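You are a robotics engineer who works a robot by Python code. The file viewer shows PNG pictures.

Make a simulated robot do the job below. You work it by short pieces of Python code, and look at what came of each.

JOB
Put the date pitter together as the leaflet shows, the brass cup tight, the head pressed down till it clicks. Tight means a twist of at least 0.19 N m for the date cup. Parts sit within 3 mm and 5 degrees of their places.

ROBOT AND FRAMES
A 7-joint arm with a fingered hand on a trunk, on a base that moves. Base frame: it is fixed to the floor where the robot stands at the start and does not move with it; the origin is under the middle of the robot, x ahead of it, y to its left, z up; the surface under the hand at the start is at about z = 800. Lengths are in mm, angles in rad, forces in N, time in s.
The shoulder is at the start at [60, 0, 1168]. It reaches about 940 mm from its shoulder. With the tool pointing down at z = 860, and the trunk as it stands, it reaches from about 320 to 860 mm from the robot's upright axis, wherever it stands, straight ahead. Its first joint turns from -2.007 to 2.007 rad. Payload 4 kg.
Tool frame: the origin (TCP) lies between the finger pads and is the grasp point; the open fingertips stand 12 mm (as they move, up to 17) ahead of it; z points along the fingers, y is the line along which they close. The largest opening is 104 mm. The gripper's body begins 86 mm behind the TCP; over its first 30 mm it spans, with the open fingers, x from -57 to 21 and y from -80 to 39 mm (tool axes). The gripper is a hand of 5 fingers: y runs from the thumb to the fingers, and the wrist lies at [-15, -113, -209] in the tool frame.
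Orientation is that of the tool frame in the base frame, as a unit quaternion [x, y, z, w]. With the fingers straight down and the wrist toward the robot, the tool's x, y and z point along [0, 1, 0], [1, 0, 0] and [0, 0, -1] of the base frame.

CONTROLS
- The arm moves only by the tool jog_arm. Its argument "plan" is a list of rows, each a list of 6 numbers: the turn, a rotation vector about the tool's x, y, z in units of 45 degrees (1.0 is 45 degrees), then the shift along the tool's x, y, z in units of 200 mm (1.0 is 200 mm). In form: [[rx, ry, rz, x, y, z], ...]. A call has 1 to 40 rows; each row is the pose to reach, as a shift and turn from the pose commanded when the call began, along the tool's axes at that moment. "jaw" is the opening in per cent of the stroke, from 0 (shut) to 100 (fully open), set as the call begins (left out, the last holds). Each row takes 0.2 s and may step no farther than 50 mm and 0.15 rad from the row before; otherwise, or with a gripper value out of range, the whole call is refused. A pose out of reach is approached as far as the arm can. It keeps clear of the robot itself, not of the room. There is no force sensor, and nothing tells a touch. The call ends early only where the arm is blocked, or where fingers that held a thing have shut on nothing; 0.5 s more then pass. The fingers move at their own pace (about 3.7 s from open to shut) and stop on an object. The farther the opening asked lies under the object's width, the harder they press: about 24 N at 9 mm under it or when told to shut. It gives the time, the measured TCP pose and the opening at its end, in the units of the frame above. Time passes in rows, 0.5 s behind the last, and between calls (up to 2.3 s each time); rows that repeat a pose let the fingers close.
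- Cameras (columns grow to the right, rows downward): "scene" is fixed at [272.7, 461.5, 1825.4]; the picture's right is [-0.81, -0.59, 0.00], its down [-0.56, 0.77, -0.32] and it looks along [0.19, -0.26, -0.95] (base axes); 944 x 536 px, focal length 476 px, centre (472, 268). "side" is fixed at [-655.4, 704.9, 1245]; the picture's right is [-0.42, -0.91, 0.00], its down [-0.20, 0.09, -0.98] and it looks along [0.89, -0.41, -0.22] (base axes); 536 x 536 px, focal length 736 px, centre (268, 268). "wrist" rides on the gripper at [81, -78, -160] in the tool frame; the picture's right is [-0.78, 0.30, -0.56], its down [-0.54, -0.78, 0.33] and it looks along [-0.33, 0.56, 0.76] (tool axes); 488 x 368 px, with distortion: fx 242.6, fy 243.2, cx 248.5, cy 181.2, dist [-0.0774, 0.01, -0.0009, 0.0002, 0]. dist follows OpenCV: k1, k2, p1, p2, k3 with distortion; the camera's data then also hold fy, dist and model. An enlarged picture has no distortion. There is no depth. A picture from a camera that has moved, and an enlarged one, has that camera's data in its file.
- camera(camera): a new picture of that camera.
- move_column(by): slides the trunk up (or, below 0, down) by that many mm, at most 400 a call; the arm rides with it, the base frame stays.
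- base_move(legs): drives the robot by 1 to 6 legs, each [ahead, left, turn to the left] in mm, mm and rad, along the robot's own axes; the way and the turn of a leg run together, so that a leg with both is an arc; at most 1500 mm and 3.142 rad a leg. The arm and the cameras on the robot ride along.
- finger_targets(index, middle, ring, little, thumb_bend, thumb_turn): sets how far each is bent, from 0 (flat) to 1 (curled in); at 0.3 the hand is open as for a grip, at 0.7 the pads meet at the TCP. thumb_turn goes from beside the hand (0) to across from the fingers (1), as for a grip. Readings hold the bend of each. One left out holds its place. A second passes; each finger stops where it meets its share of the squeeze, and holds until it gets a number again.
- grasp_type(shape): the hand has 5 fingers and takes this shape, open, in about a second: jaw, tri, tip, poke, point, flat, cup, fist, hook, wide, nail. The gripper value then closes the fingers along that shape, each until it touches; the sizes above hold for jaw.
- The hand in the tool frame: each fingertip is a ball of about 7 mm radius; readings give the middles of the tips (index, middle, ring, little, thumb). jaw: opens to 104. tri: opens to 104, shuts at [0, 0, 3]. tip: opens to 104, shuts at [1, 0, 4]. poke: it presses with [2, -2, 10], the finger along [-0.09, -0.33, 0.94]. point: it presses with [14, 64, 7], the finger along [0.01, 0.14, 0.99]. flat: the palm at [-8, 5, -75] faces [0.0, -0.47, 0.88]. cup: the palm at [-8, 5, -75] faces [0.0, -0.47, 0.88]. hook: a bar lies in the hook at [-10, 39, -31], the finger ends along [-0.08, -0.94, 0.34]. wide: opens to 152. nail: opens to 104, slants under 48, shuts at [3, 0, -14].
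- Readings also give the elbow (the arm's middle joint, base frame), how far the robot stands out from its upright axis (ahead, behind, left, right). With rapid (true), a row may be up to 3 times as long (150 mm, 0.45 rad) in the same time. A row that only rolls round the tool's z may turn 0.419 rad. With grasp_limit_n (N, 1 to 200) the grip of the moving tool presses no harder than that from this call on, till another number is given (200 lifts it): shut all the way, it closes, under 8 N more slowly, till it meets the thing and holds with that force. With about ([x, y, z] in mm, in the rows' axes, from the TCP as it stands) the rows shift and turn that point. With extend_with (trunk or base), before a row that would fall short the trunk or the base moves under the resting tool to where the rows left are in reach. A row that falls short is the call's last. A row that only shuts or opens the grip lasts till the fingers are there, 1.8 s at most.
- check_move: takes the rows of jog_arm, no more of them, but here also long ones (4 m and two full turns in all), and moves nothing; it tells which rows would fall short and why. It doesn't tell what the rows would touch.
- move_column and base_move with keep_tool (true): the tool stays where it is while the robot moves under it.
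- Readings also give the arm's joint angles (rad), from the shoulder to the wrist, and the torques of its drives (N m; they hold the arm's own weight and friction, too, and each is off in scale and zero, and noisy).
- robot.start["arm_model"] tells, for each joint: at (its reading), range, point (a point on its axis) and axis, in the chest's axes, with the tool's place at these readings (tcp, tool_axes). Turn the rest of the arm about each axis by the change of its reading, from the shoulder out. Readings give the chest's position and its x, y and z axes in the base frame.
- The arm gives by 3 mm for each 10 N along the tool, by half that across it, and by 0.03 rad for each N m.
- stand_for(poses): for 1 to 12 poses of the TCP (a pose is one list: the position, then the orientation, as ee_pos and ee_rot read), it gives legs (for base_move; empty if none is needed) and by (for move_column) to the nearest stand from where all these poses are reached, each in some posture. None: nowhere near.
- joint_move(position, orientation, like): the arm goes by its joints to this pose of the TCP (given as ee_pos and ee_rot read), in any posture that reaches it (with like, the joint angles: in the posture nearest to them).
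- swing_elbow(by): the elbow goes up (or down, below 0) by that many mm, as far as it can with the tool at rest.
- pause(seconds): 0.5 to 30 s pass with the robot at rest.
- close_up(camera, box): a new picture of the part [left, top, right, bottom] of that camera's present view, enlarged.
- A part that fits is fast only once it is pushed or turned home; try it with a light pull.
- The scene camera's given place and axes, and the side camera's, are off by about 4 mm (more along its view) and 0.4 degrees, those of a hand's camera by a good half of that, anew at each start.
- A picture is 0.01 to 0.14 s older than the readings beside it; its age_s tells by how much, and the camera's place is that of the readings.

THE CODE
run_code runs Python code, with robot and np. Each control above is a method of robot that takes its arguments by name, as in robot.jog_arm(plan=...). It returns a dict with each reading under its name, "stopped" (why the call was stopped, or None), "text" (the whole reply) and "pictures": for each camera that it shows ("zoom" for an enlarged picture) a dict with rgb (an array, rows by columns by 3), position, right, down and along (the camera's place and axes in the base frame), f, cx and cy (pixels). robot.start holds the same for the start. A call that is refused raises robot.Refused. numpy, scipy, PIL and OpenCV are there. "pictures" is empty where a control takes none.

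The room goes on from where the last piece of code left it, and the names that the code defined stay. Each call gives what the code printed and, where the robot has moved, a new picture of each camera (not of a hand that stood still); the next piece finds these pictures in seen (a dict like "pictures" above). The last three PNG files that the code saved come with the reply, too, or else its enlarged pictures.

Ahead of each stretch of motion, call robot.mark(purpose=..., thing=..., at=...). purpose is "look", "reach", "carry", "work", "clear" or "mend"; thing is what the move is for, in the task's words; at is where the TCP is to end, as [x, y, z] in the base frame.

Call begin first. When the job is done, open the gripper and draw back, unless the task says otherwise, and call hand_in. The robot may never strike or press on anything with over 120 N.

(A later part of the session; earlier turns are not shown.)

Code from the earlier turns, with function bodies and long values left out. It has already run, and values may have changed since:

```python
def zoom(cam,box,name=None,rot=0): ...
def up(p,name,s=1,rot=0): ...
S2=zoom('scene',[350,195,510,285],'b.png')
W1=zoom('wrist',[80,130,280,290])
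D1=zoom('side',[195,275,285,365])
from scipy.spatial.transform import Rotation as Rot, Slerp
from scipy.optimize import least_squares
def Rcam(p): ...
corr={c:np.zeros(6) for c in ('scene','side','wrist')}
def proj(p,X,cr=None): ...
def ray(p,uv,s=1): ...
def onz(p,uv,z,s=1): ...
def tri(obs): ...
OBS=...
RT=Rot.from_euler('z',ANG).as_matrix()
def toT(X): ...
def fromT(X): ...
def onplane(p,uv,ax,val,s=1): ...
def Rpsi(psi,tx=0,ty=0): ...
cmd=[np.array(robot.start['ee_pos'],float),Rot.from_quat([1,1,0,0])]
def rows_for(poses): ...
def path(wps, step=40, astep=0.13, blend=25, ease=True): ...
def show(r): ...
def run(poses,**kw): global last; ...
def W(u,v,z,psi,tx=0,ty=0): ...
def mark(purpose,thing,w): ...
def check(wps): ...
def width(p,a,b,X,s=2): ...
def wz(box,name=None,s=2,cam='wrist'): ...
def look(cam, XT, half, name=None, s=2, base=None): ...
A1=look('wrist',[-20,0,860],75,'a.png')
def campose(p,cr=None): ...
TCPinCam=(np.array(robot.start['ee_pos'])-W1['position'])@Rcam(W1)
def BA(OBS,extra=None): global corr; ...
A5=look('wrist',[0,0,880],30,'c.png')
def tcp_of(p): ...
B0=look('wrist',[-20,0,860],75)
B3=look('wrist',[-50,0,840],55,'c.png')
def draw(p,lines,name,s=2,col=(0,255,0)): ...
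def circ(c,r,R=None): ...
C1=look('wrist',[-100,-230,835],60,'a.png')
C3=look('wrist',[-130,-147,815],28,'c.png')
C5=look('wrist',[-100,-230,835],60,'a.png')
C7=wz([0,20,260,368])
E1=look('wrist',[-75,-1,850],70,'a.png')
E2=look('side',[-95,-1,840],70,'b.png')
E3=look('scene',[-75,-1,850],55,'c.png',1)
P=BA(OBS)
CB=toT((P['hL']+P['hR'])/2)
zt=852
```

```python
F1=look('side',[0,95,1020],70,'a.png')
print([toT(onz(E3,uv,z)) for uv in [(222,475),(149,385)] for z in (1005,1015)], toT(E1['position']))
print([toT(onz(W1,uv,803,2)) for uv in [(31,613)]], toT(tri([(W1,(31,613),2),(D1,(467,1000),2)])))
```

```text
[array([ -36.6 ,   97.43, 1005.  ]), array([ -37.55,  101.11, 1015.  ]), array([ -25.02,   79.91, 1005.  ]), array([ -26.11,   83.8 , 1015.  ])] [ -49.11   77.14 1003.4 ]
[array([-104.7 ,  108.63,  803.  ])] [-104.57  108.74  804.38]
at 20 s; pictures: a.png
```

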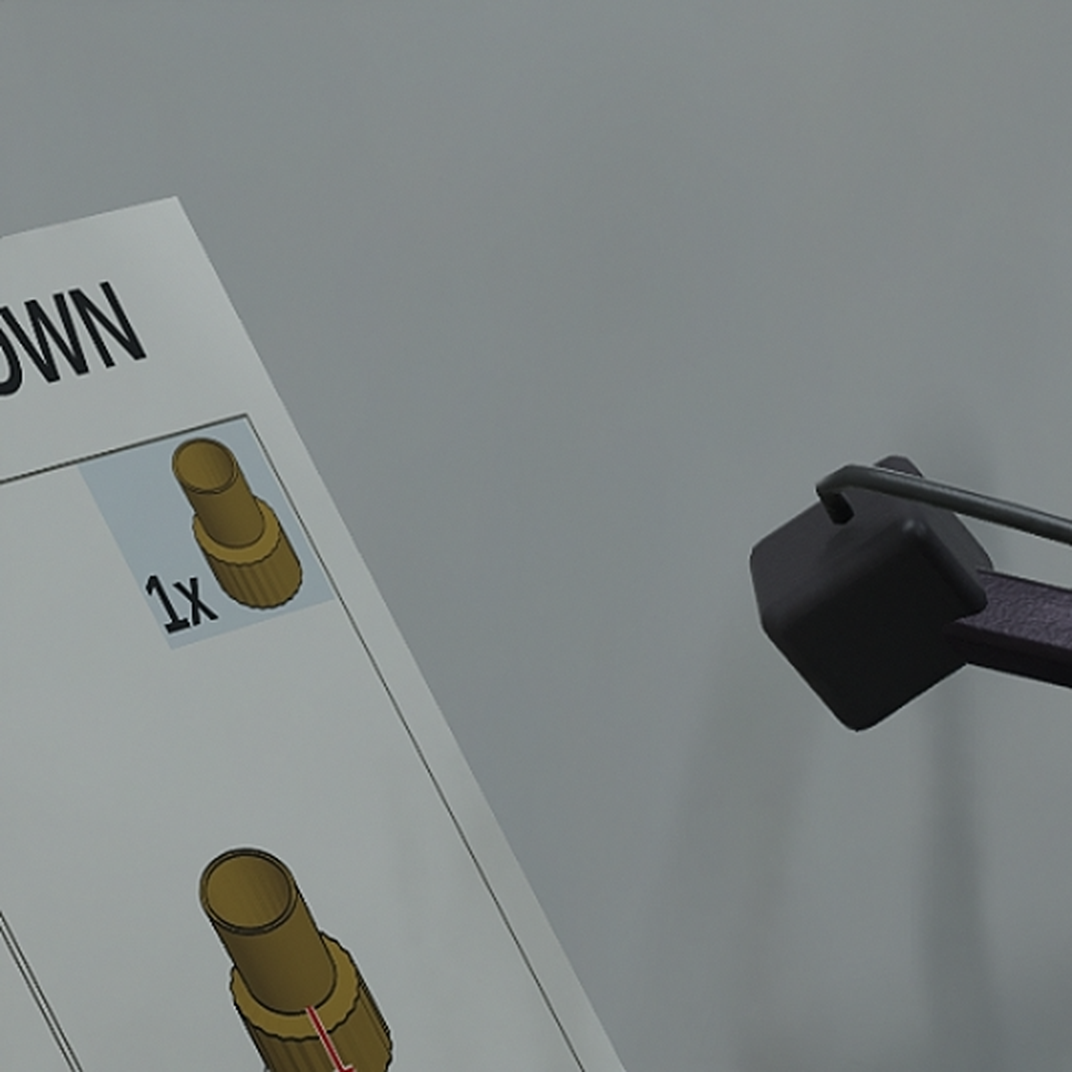

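```python
mark('carry','drawer',W(-85,-2.2,841,-89.8))
r=run(path([W(-108,-2.2,843,-89.8),W(-85,-2.2,841,-89.8)],step=12))
E4=look('wrist',[-60,-1,850],70,'a.png'); E5=look('side',[-75,-1,840],70,'b.png'); print(tcp_of(E4))
```

```text
t 21.4 stopped None | T pos [-86.43  -1.57 842.1 ] cmd [-85.   -2.2 841. ] rot err(T,deg) [ 0.    0.   -0.16] w 56.0
  tips [[8.7, 35.4, 4.0], [-8.9, 35.3, 4.5], [-24.8, -3.5, -64.9], [-36.9, -5.5, -70.9], [0.6, -37.6, 2.7]] bend [0.48, 0.48, 1.0, 1.0, 0.5, 0.99]
  q [-0.787, 1.063, -0.33, 1.557, -0.677, 0.586, 2.056] tau [0.6, -20.29, -2.9, -3.51, -0.4, 0.17, 0.13]
[-85.26  -1.17 841.04]
at 21 s; pictures: scene, wrist, side, a.png, b.png
```

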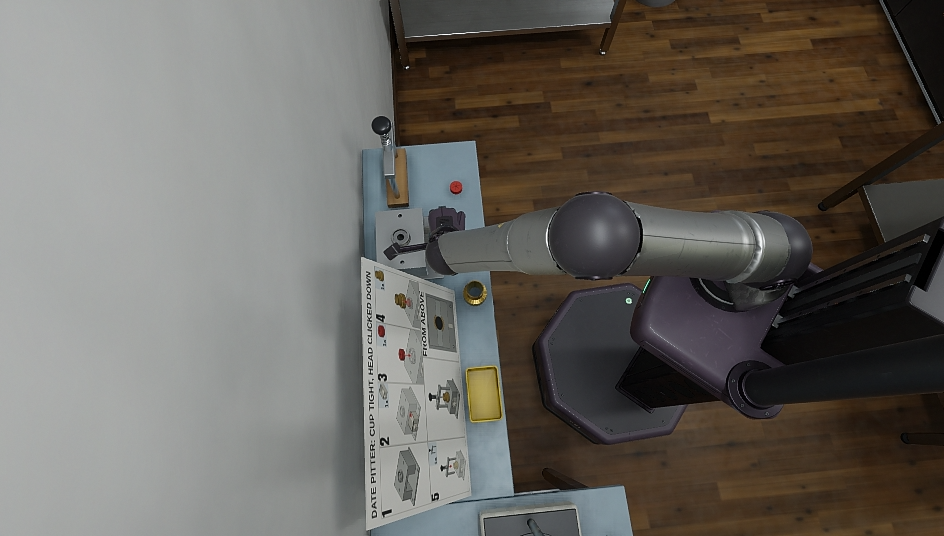

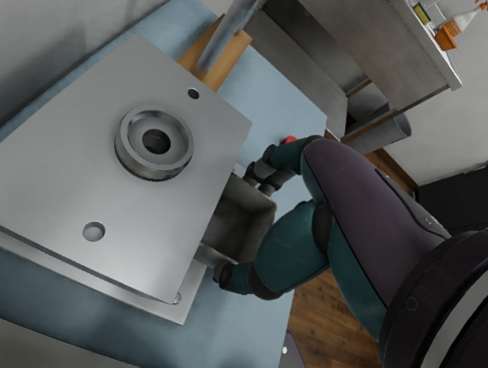

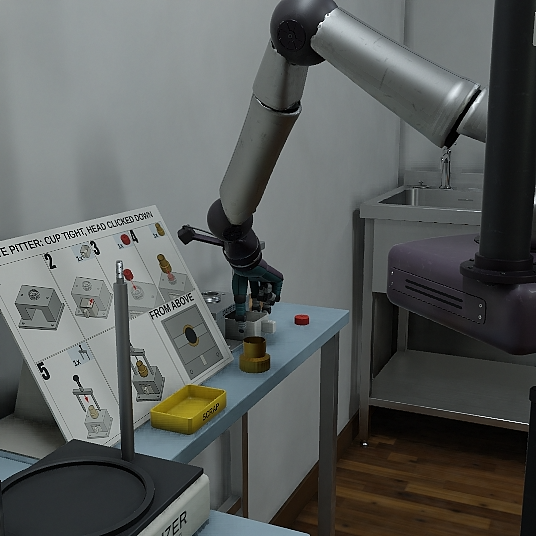

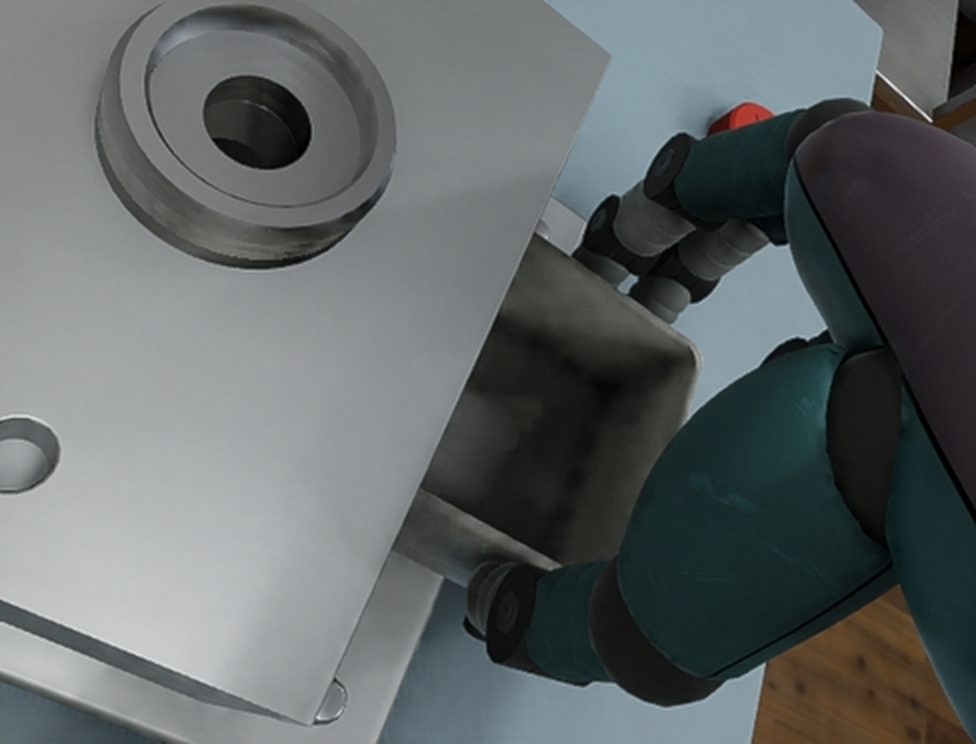

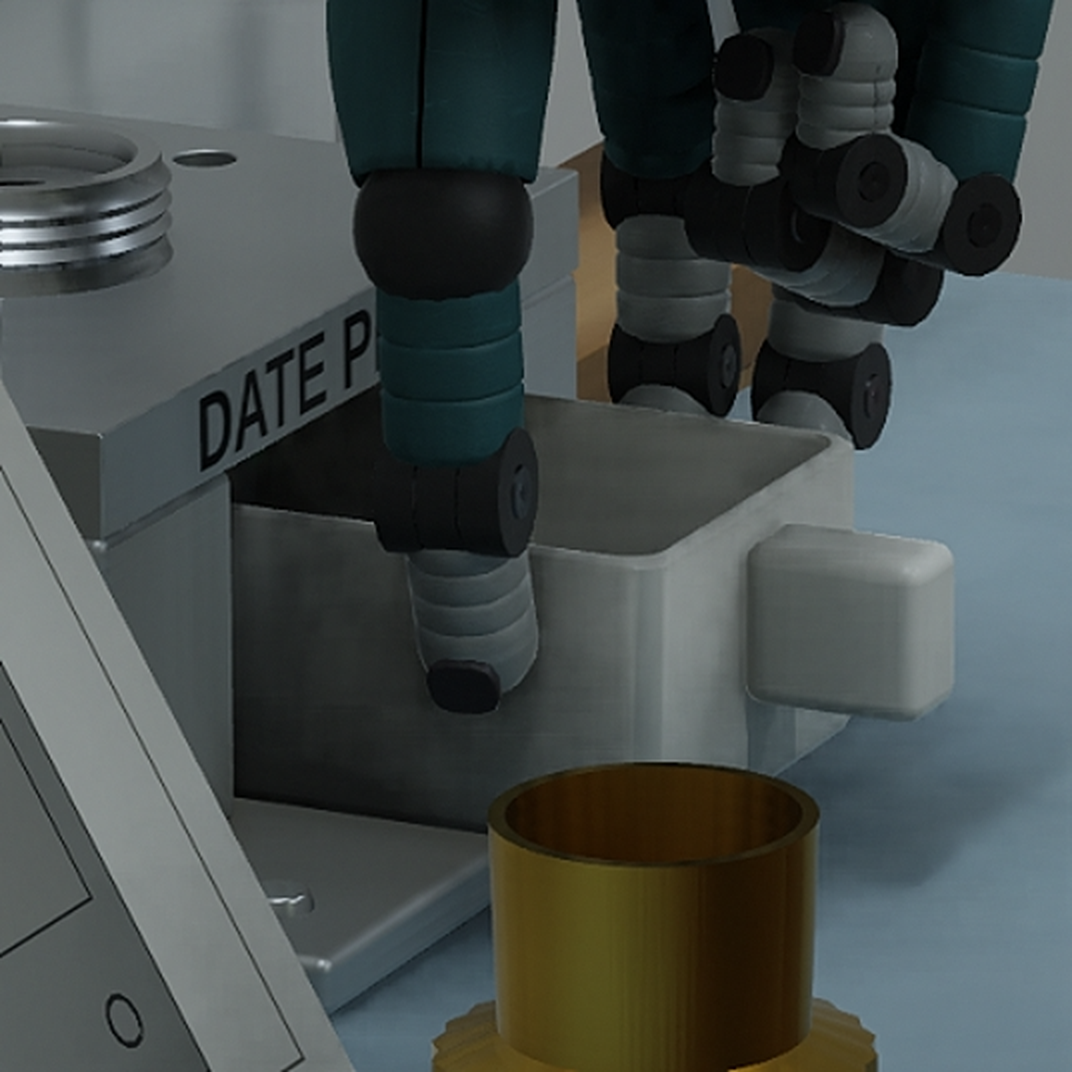

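```python
E6=wz([40,20,270,330]); E6['view']='v7'
E7=look('wrist',[0,-1,880],30); E7['view']='v7'
print('knob',[onplane(E5,uv,1,6,2) for uv in [(915,570),(905,720)]])
mark('work','drawer',W(-79,-47,836,-90))
r=run([W(-85,-2.2,840,-89.8)],jaw=75,grasp_limit_n=200)
ty=r['fingertips'][4][1]; vv=-1.6+ty
pp=path([W(-128,-2.2,838,-90),W(-148,-15,836,-90),W(-148,vv,836,-90),W(-136,vv,836,-90)],step=20,blend=10)
pp+= [W(u,vv,836,-90) for u in (-128,-118,-108,-99,-92,-87,-83,-81,-79.5)]
r=run(pp)
E8=look('wrist',[-60,-1,840],50,'a.png'); E9=look('side',[-60,-1,840],50,'b.png'); print(tcp_of(E8)); up(E6,'c.png',2)
```

```text
knob [array([-132.85,    6.  ,  844.1 ]), array([-131.49,    6.  ,  823.83])]
t 22.2 stopped None | T pos [-86.41  -3.05 840.7 ] cmd [-85.   -2.2 840. ] rot err(T,deg) [ 0.11 -0.04 -0.05] w 78.7
  tips [[8.9, 46.7, 4.9], [-9.2, 45.2, 3.7], [-25.9, -6.1, -63.2], [-36.8, -7.4, -69.8], [1.0, -47.3, 3.7]] bend [0.4, 0.4, 1.0, 1.0, 0.4, 0.99]
  q [-0.789, 1.065, -0.332, 1.557, -0.677, 0.585, 2.058] tau [0.77, -19.77, -2.73, -3.83, -0.32, 0.23, 0.07]
t 26.2 stopped None | T pos [-81.08 -48.7  834.5 ] cmd [-79.5 -48.9 836. ] rot err(T,deg) [ 0.11 -0.04  0.15] w 79.5
  tips [[8.9, 46.7, 4.9], [-8.9, 45.9, 4.1], [-25.5, -7.2, -56.3], [-35.8, -8.3, -60.7], [-0.6, -47.5, 2.7]] bend [0.4, 0.4, 0.95, 0.96, 0.4, 0.99]
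  q [-0.682, 1.098, -0.319, 1.491, -0.698, 0.56, 1.993] tau [0.25, -20.47, -2.77, -4.61, -0.35, -0.09, 0.17]
[-80.   -46.62 835.14]
at 26 s; pictures: scene, wrist, side, a.png, b.png, c.png
```

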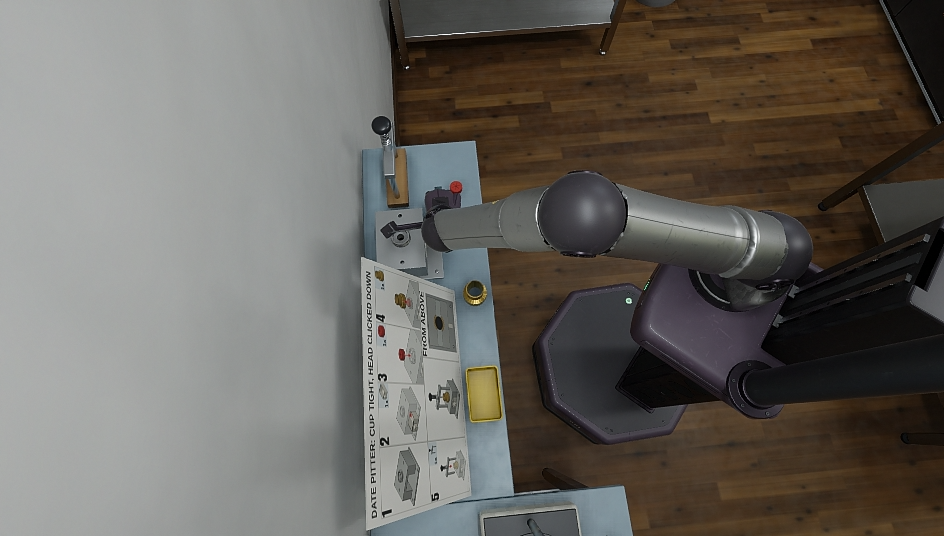

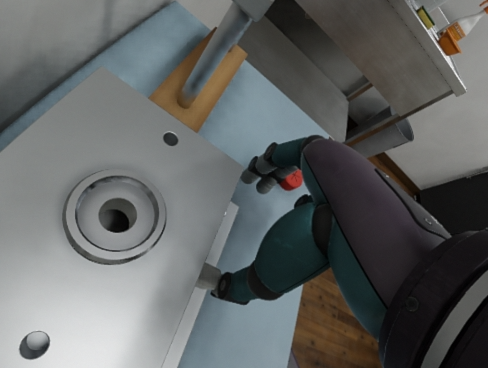

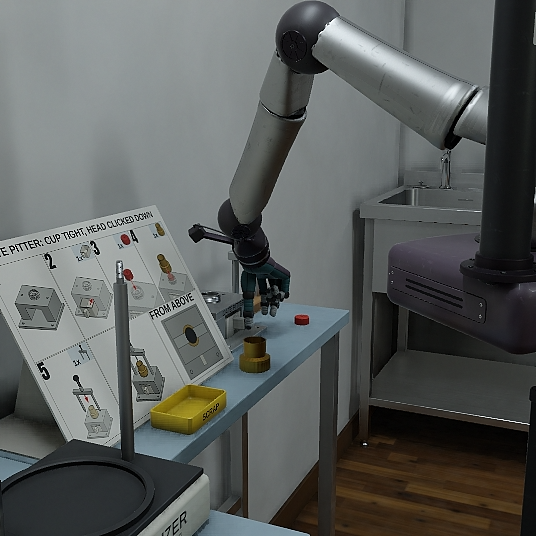

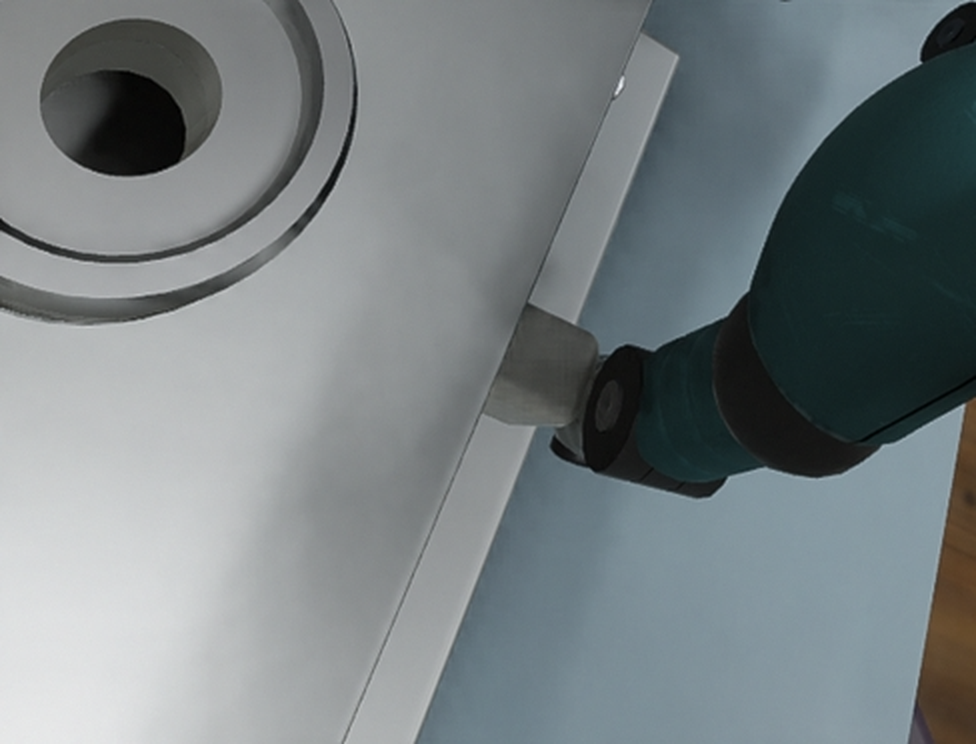

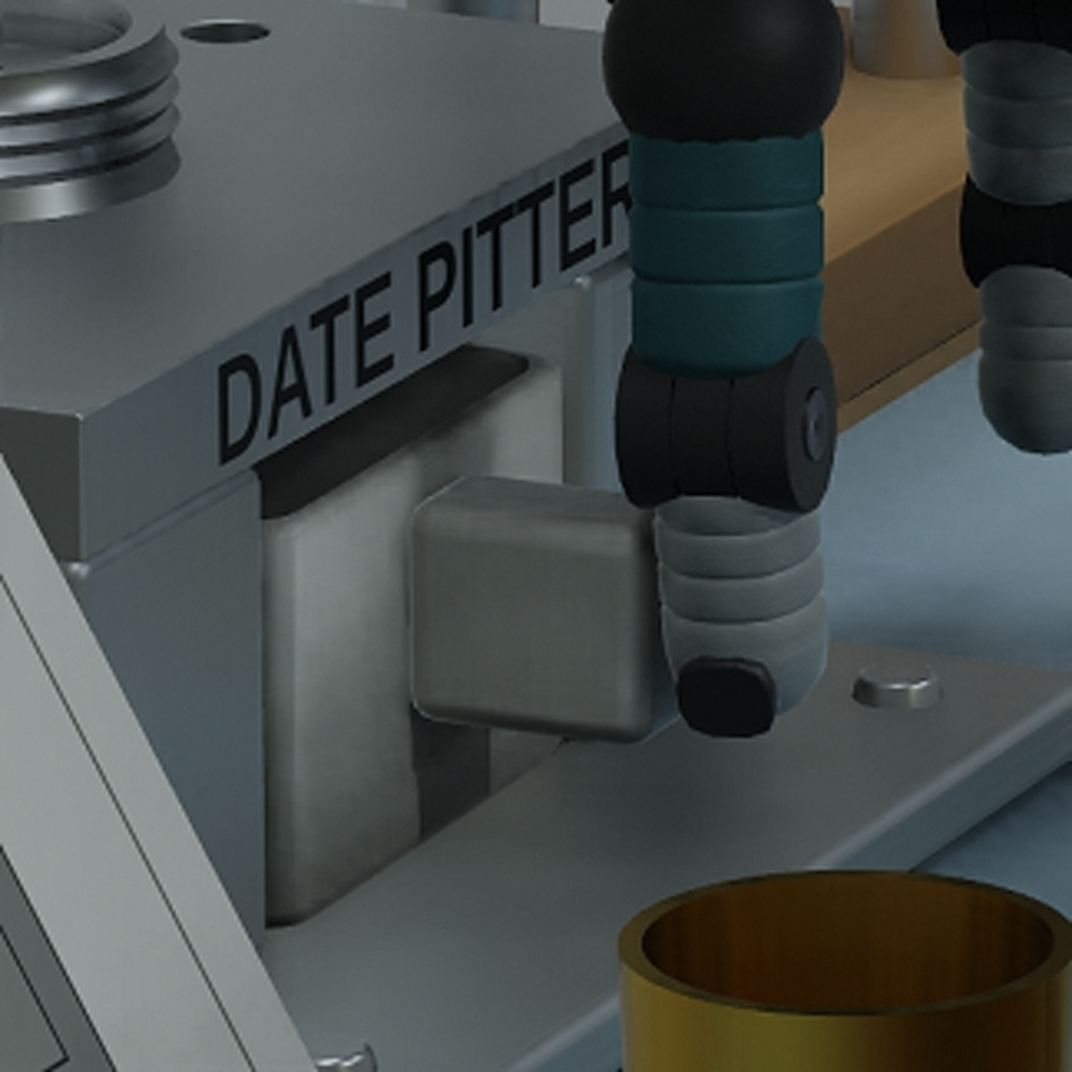

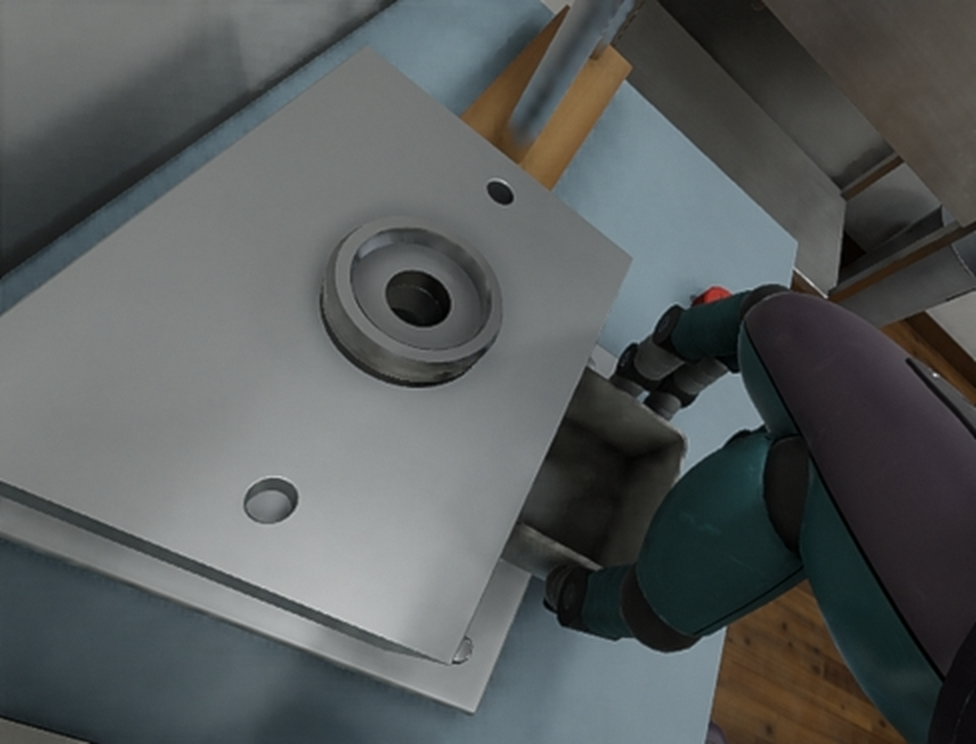

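```python
G0=wz([0,50,260,368]); G0['view']='v8'
G1=look('wrist',[0.6,-1,880],28); G1['view']='v8'
print('front',onplane(E9,(563,420),1,-31,2),onplane(E9,(412,600),1,5.8,2))
r=run([W(u,vv,836,-90) for u in (-77.5,-75.5)])
E8b=look('wrist',[-60,-1,840],50,'a.png'); E9b=look('side',[-60,-1,840],50,'b.png'); print(tcp_of(E8b)); up(G0,'c.png',2)
```

```text
front [-48.44 -31.   841.59] [-50.43   5.8  834.06]
t 27.2 stopped None | T pos [-77.99 -49.43 836.4 ] cmd [-75.5 -48.9 836. ] rot err(T,deg) [ 0.11 -0.04  0.3 ] w 80.5
  tips [[8.9, 46.7, 4.9], [-8.9, 45.9, 4.1], [-25.5, -7.2, -56.3], [-35.8, -8.3, -60.7], [-3.2, -48.2, 3.8]] bend [0.4, 0.4, 0.95, 0.96, 0.39, 1.0]
  q [-0.681, 1.101, -0.316, 1.48, -0.698, 0.569, 1.984] tau [0.25, -21.76, -3.31, -6.29, -0.44, -0.63, 0.43]
[-77.04 -46.84 834.84]
at 27 s; pictures: scene, wrist, side, a.png, b.png, c.png
```

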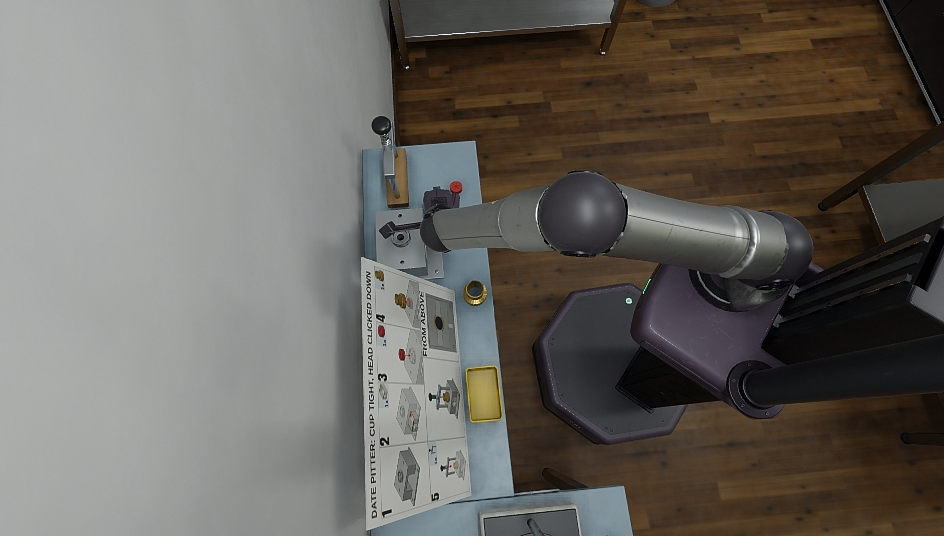

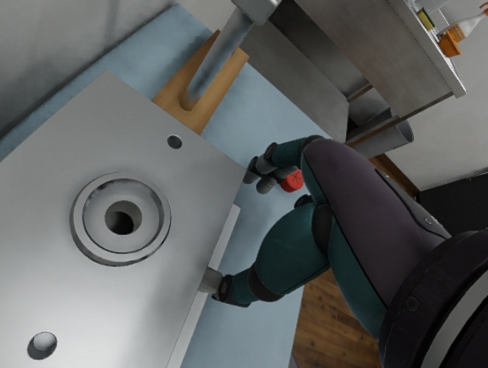

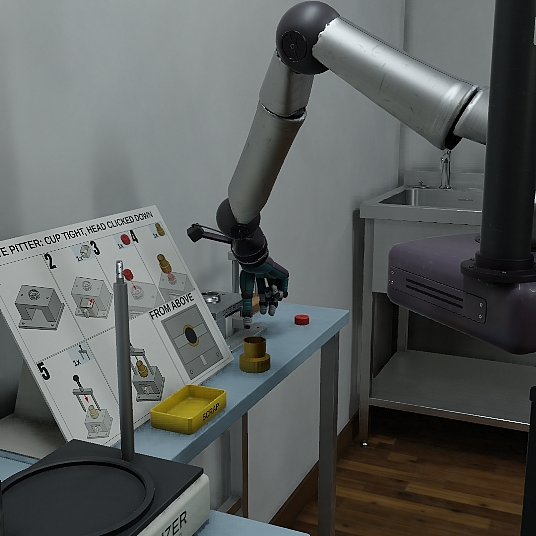

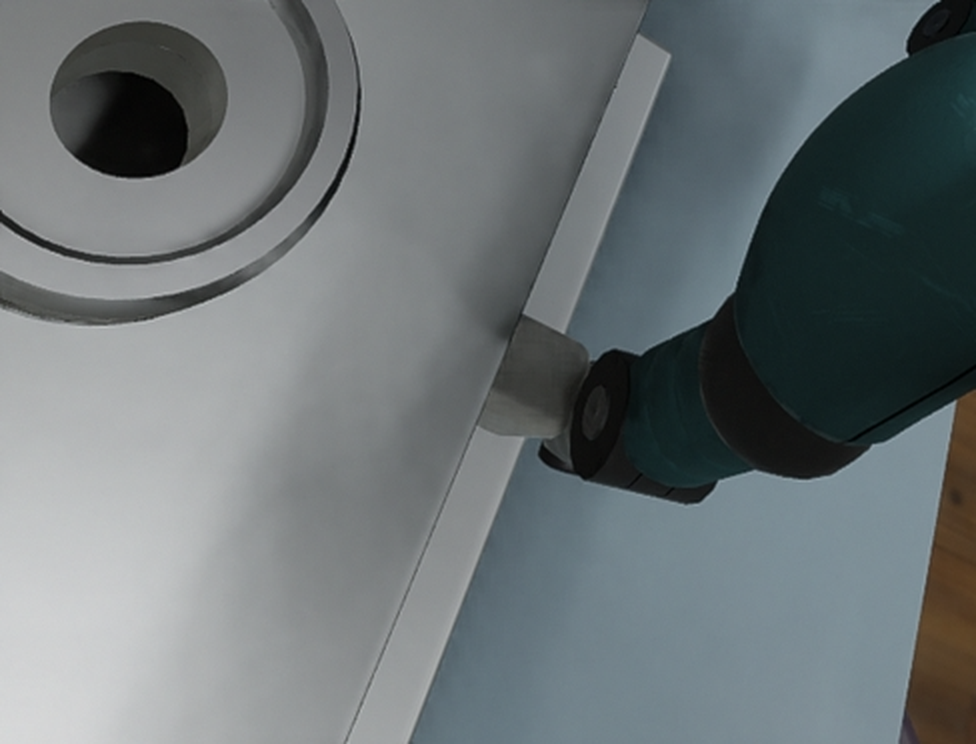

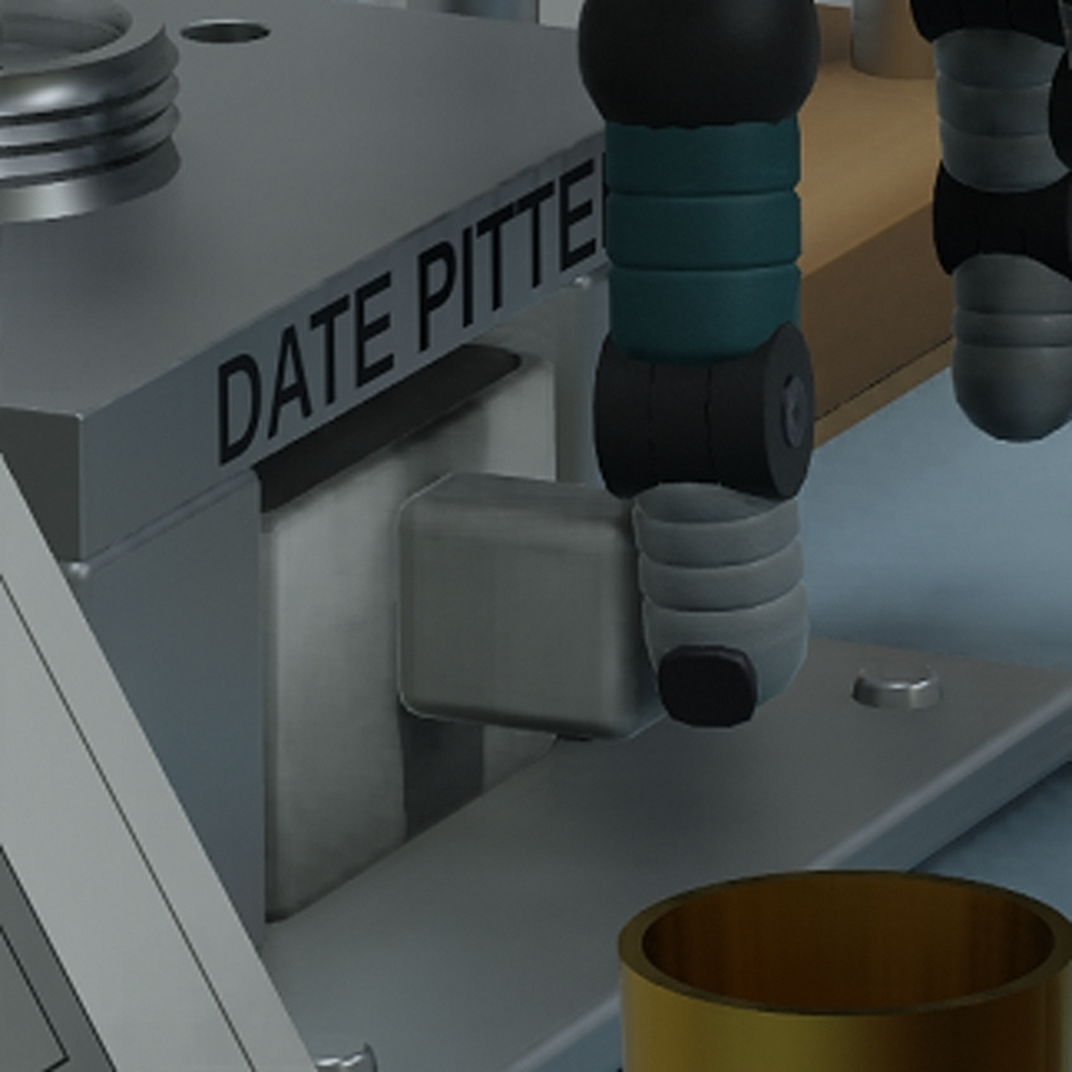

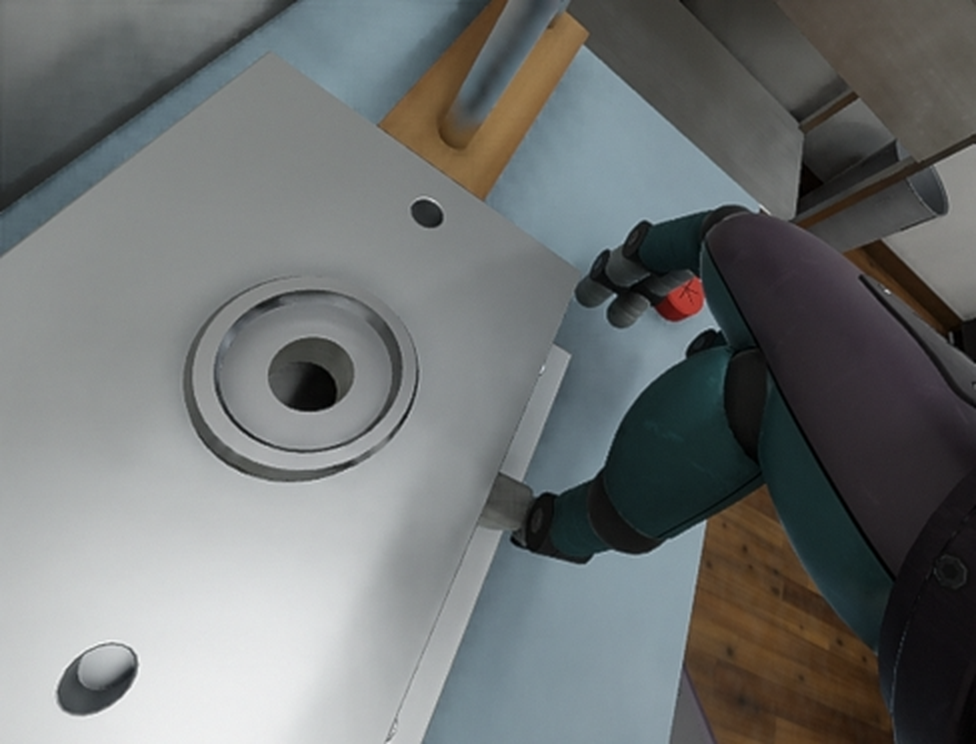

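```python
for n,uv in {'FR':(632,258),'FL':(451,664),'BR':(368,45),'hL':(271,500),'hR':(500,191.5),'wFR':(631,66)}.items(): OBS[n].append((E6,uv,2))
for n,uv in {'FR':(581,269),'BR':(270,51),'hL':(97,678.5),'hR':(427.5,211.5),'wFR':(589,32),'red':(689,291.5)}.items(): OBS[n].append((G0,uv,2))
P=BA(OBS)
CB=toT((P['hL']+P['hR'])/2); print('centre',CB,toT(P['hL']),toT(P['hR']),toT(P['red']))
def fitcirc(obs,x0):
    def f(x): return [np.linalg.norm(toT(onz(p,uv,x[2],s))[:2]-x[:2])-x[3] for p,L,s in obs for uv in L]
    s=least_squares(f,x0); return s.x,np.abs(s.fun).max()
print('rim inner',fitcirc([(A5,[(288,308),(455,194),(725,390),(558,506)],2),(G0,[(215,375),(308,291),(403,368),(305,452)],2),(B0,[(209,180),(290,131),(439,243),(358,293)],2)],[0,0,880,17]))
print('rim outer',fitcirc([(A5,[(242,302),(440,167),(759,398),(560,535)],2),(G0,[(191,375),(306,275),(416,368),(300,470)],2)],[0,0,880,17]))
print('bore',fitcirc([(A5,[(414,372),(497,312),(618,398),(535,457)],2),(G0,[(268,376),(312,337),(354,373),(310,412)],2),(B0,[(277,223),(315,199),(383,250),(345,273)],2)],[0,0,880,8]))
print('hole L',fitcirc([(B0,[(30,465),(72,433),(121,464),(78,493)],2),(A1,[(98,505),(140,476),(177,502),(135,531)],2),(E6,[(244,502),(274,476),(298,497),(267,524)],2)],[0,55,869,4]))
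up(G1,'a.png',2)
```

```text
cost 68.54465848571289 217 3.4173696374181377
scene [-0.23  0.09 -0.12] [ -0.5    0.75 -10.23]
side [-0.06 -0.07 -0.  ] [-1.1   1.12  8.47]
wrist [ 0.   -0.01 -0.07] [0.4  0.22 1.63]
v0 [-0.   -0.02  0.03] [-0.03  0.03 -0.04]
v1 [0.03 0.06 0.04] [-0.54 -0.11 -0.81]
v2 [-0.04 -0.04  0.04] [ 0.47  1.29 -0.12]
v3 [-0.04 -0.04 -0.03] [-0.38 -0.3   0.43]
v4 [0.02 0.01 0.06] [-0.07  0.12  0.75]
v6 [ 0.01  0.01 -0.02] [-0.05 -0.07  0.75]
v7 [ 0.01  0.05 -0.06] [-0.15 -0.1  -0.43]
v8 [ 0.04 -0.03 -0.03] [ 0.71 -0.9  -0.55]
centre [  0.71  -0.94 869.38] [  0.66  54.06 869.36] [  0.77 -55.94 869.39] [-129.84 -146.99  815.09]
rim inner (array([  0.37,  -0.68, 883.94,  16.39]), np.float64(0.262404997247657))
rim outer (array([  0.62,  -0.82, 883.59,  19.51]), np.float64(0.09736527880047419))
bore (array([  0.5 ,  -0.77, 877.76,   7.88]), np.float64(0.12656699985201492))
hole L (array([  0.51,  54.03, 869.58,   4.76]), np.float64(0.20968987353199964))
at 27 s; pictures: a.png
```

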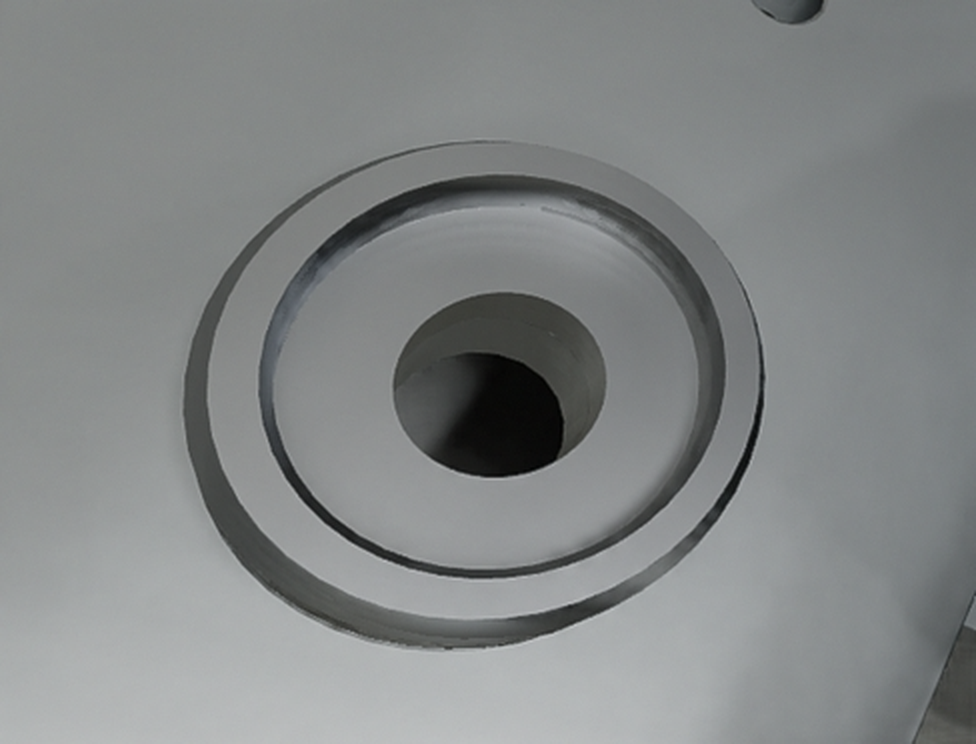

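```python
mark('reach','red insert',W(-130,-147,815,0))
r=run(path([W(-100,-52,845,-88),W(-130,-147,850,0),W(-130,-147,836,0)],step=36,astep=0.145,blend=14),jaw=46)
H1=look('wrist',[-130,-147,820],40,'a.png'); H1['view']='v9'; H2=look('side',[-130,-147,825],45,'b.png'); print(tcp_of(H1))
H0=wz([0,0,300,300],'c.png'); H0['view']='v9'
```

```text
t 30.5 stopped None | T pos [-130.49 -147.    836.6 ] cmd [-130. -147.  836.] rot err(T,deg) [0.   0.   0.05] w 46.4
  tips [[8.9, 30.3, 3.4], [-9.0, 31.1, 3.8], [-25.5, -7.2, -56.3], [-36.4, -7.6, -62.4], [0.9, -31.8, 3.8]] bend [0.52, 0.52, 0.95, 0.96, 0.53, 1.0]
  q [-0.499, 1.316, -0.888, 1.538, -1.155, -1.061, 1.154] tau [0.77, -20.01, -5.06, -2.62, 0.83, -0.5, 0.04]
[-131.69 -144.78  834.26]
at 31 s; pictures: scene, wrist, side, a.png, b.png, c.png
```

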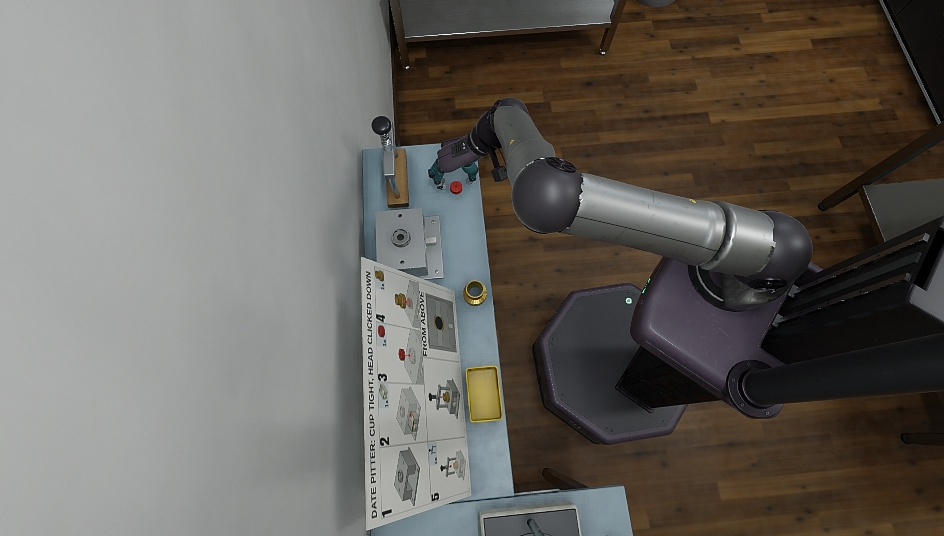

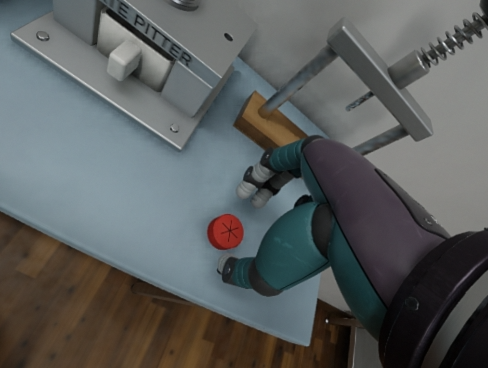

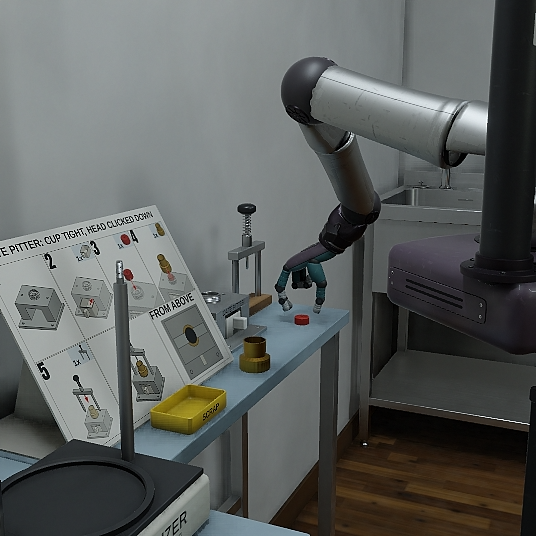

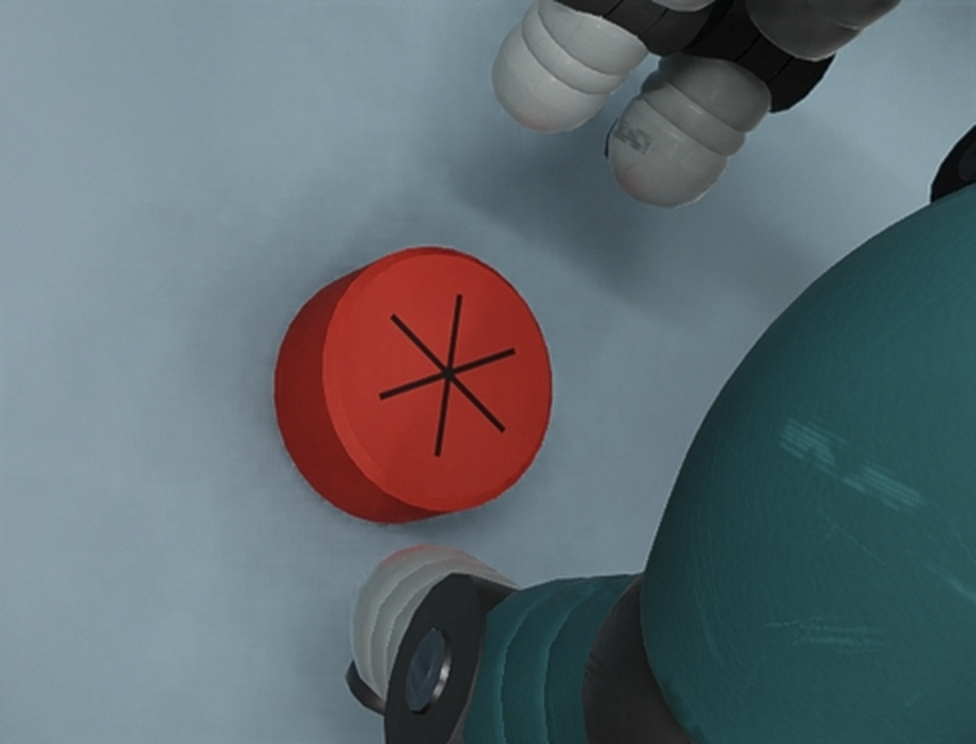

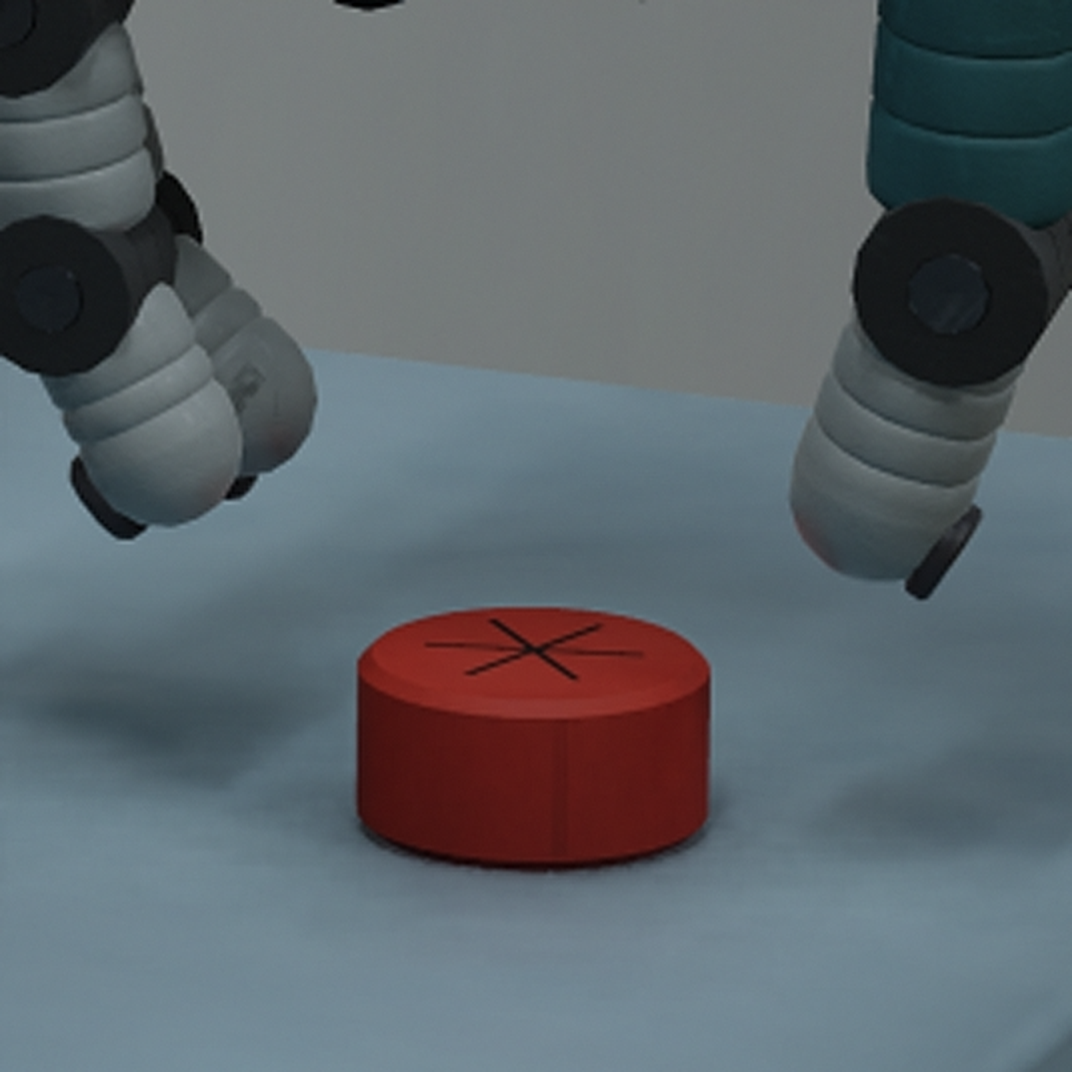

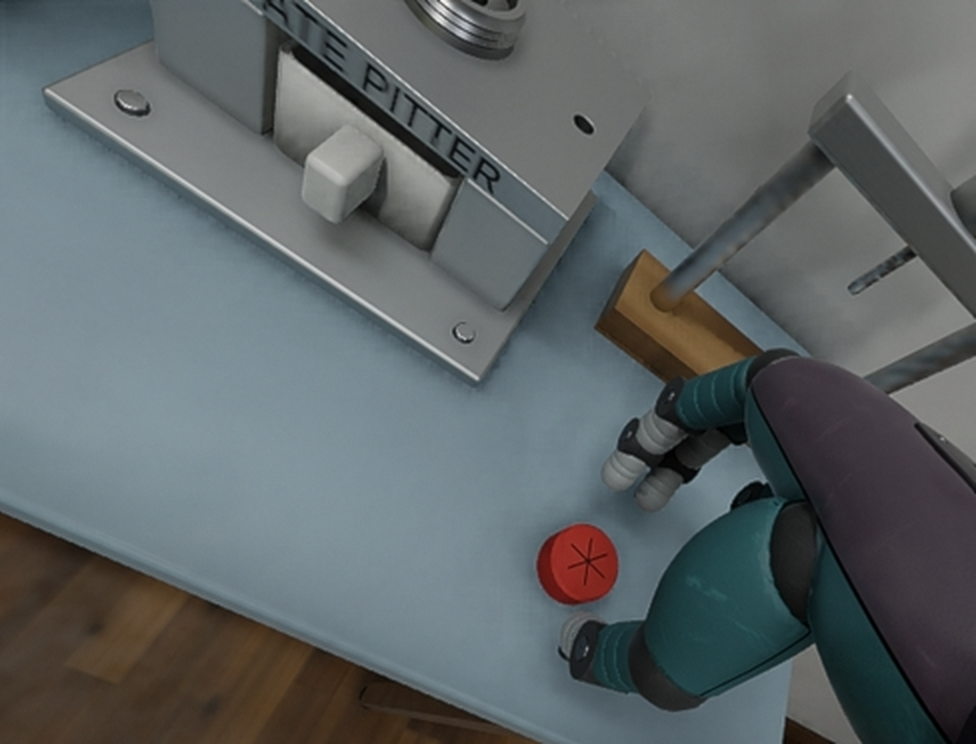

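```python
Rtc=Rot.from_quat(robot.start['ee_rot']).as_matrix().T@Rcam(W1)
print(TCPinCam, -Rtc.T@np.array([81,-78,-160.]))
TCPinCam=-Rtc.T@np.array([81,-78,-160.])
for n,uv in {'FR':(568,220),'hR':(584,124),'bL':(132,100),'bR':(464,330.5),'wFL':(613,307),'wBL':(643,250)}.items(): OBS[n].append((H0,uv,2))
OBS['red'].append((H1,(448.5,373.5),2))
import inspect
def BA(OBS,extra=None):
    global corr
    names=list(OBS); views=sorted({p['view'] for o in OBS.values() for p,_,_ in o if 'view' in p}); cams=['scene','side','wrist']+views; n0=6*len(cams)
    x0=np.concatenate([corr.get(c,np.zeros(6)) for c in cams]+[tri(OBS[n]) for n in names])
    def unpack(x): return {c:x[6*i:6*i+6] for i,c in enumerate(cams)},{n:x[n0+3*i:n0+3+3*i] for i,n in enumerate(names)}
    def f(x):
        cr,P=unpack(x); r=[]; cache={}
        for n in names:
            for p,uv,s in OBS[n]:
                if id(p) not in cache: cache[id(p)]=campose(p,cr)
                R,t=cache[id(p)]; q=(P[n]-t)@R
                e=q[:2]/q[2]*p['f']+[p['cx'],p['cy']]-np.array(uv)/s
                r+=list(e/np.hypot(0.5,0.12*p['f']/q[2]))
        for c,k in zip(cams,(1,1,.55)):
            r+=list(cr[c][:3]/(0.005*k))+list(cr[c][3:]/(np.array([3,3,8])*k))
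        for c in views: r+=list(cr[c][:3]/0.0015)+list(cr[c][3:]/0.7)
        for a,b in (('FR','FL'),('FR','BR'),('hL','hR'),('hL','FL'),('bL','bR'),('wFL','wFR'),('wFL','wBL')):
            r.append((P[a][2]-P[b][2])/0.15)
        return np.array(r)
    s=least_squares(f,x0,x_scale='jac'); corr,P=unpack(s.x)
    print('cost',s.cost,len(s.fun),np.abs(s.fun).max())
    for c in cams[:3]+cams[-1:]: print(c,np.degrees(corr[c][:3]),corr[c][3:])
    return P
P=BA(OBS)
CB=toT((P['hL']+P['hR'])/2); print('centre',CB,toT(P['hL']),toT(P['hR']),toT(P['red']))
def tcp_true(p): return tcp_of(p)+corr[p['view']][3:]@RT
for p in (W1,A1,B0,B3,C1,E1,E6,G0,H0): print(p['view'],tcp_of(p),tcp_true(p))
H3=wz([250,0,488,170],'a.png'); H3['view']='v9'
H4=look('scene',[-130,-147,825],30,'b.png',1)
```

```text
[ -4.57  36.25 192.14] [ -3.4   35.52 192.28]
cost 65.74913003571052 237 3.3217680797189755
scene [-0.26  0.11 -0.09] [ 0.24  0.49 -9.94]
side [-0.07 -0.04  0.01] [-0.94  1.28  8.7 ]
wrist [-0.02 -0.03 -0.03] [1.23 1.15 1.77]
v9 [ 0.05 -0.   -0.02] [ 0.48 -0.26  0.88]
centre [ -0.45  -0.54 869.31] [ -0.47  54.41 869.3 ] [ -0.42 -55.49 869.33] [-131.03 -146.42  815.04]
v0 [-130.2     2.96 1166.08] [-130.2     3.61 1165.84]
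v1 [-139.38   13.57  887.62] [-139.88   13.78  886.57]
v2 [-138.94   13.93  842.09] [-137.71   14.56  841.8 ]
v3 [-147.05  121.48  842.33] [-147.53  121.63  842.88]
v4 [-116.61 -227.88  866.96] [-116.71 -227.71  867.76]
v6 [-129.21   -1.69  843.35] [-129.3    -1.72  844.12]
v7 [-85.82  -2.15 841.82] [-86.02  -2.21 841.19]
v8 [-80.56 -47.61 835.91] [-80.65 -48.85 835.15]
v9 [-130.71 -145.34  835.04] [-130.52 -145.85  835.92]
at 31 s; pictures: a.png, b.png
```

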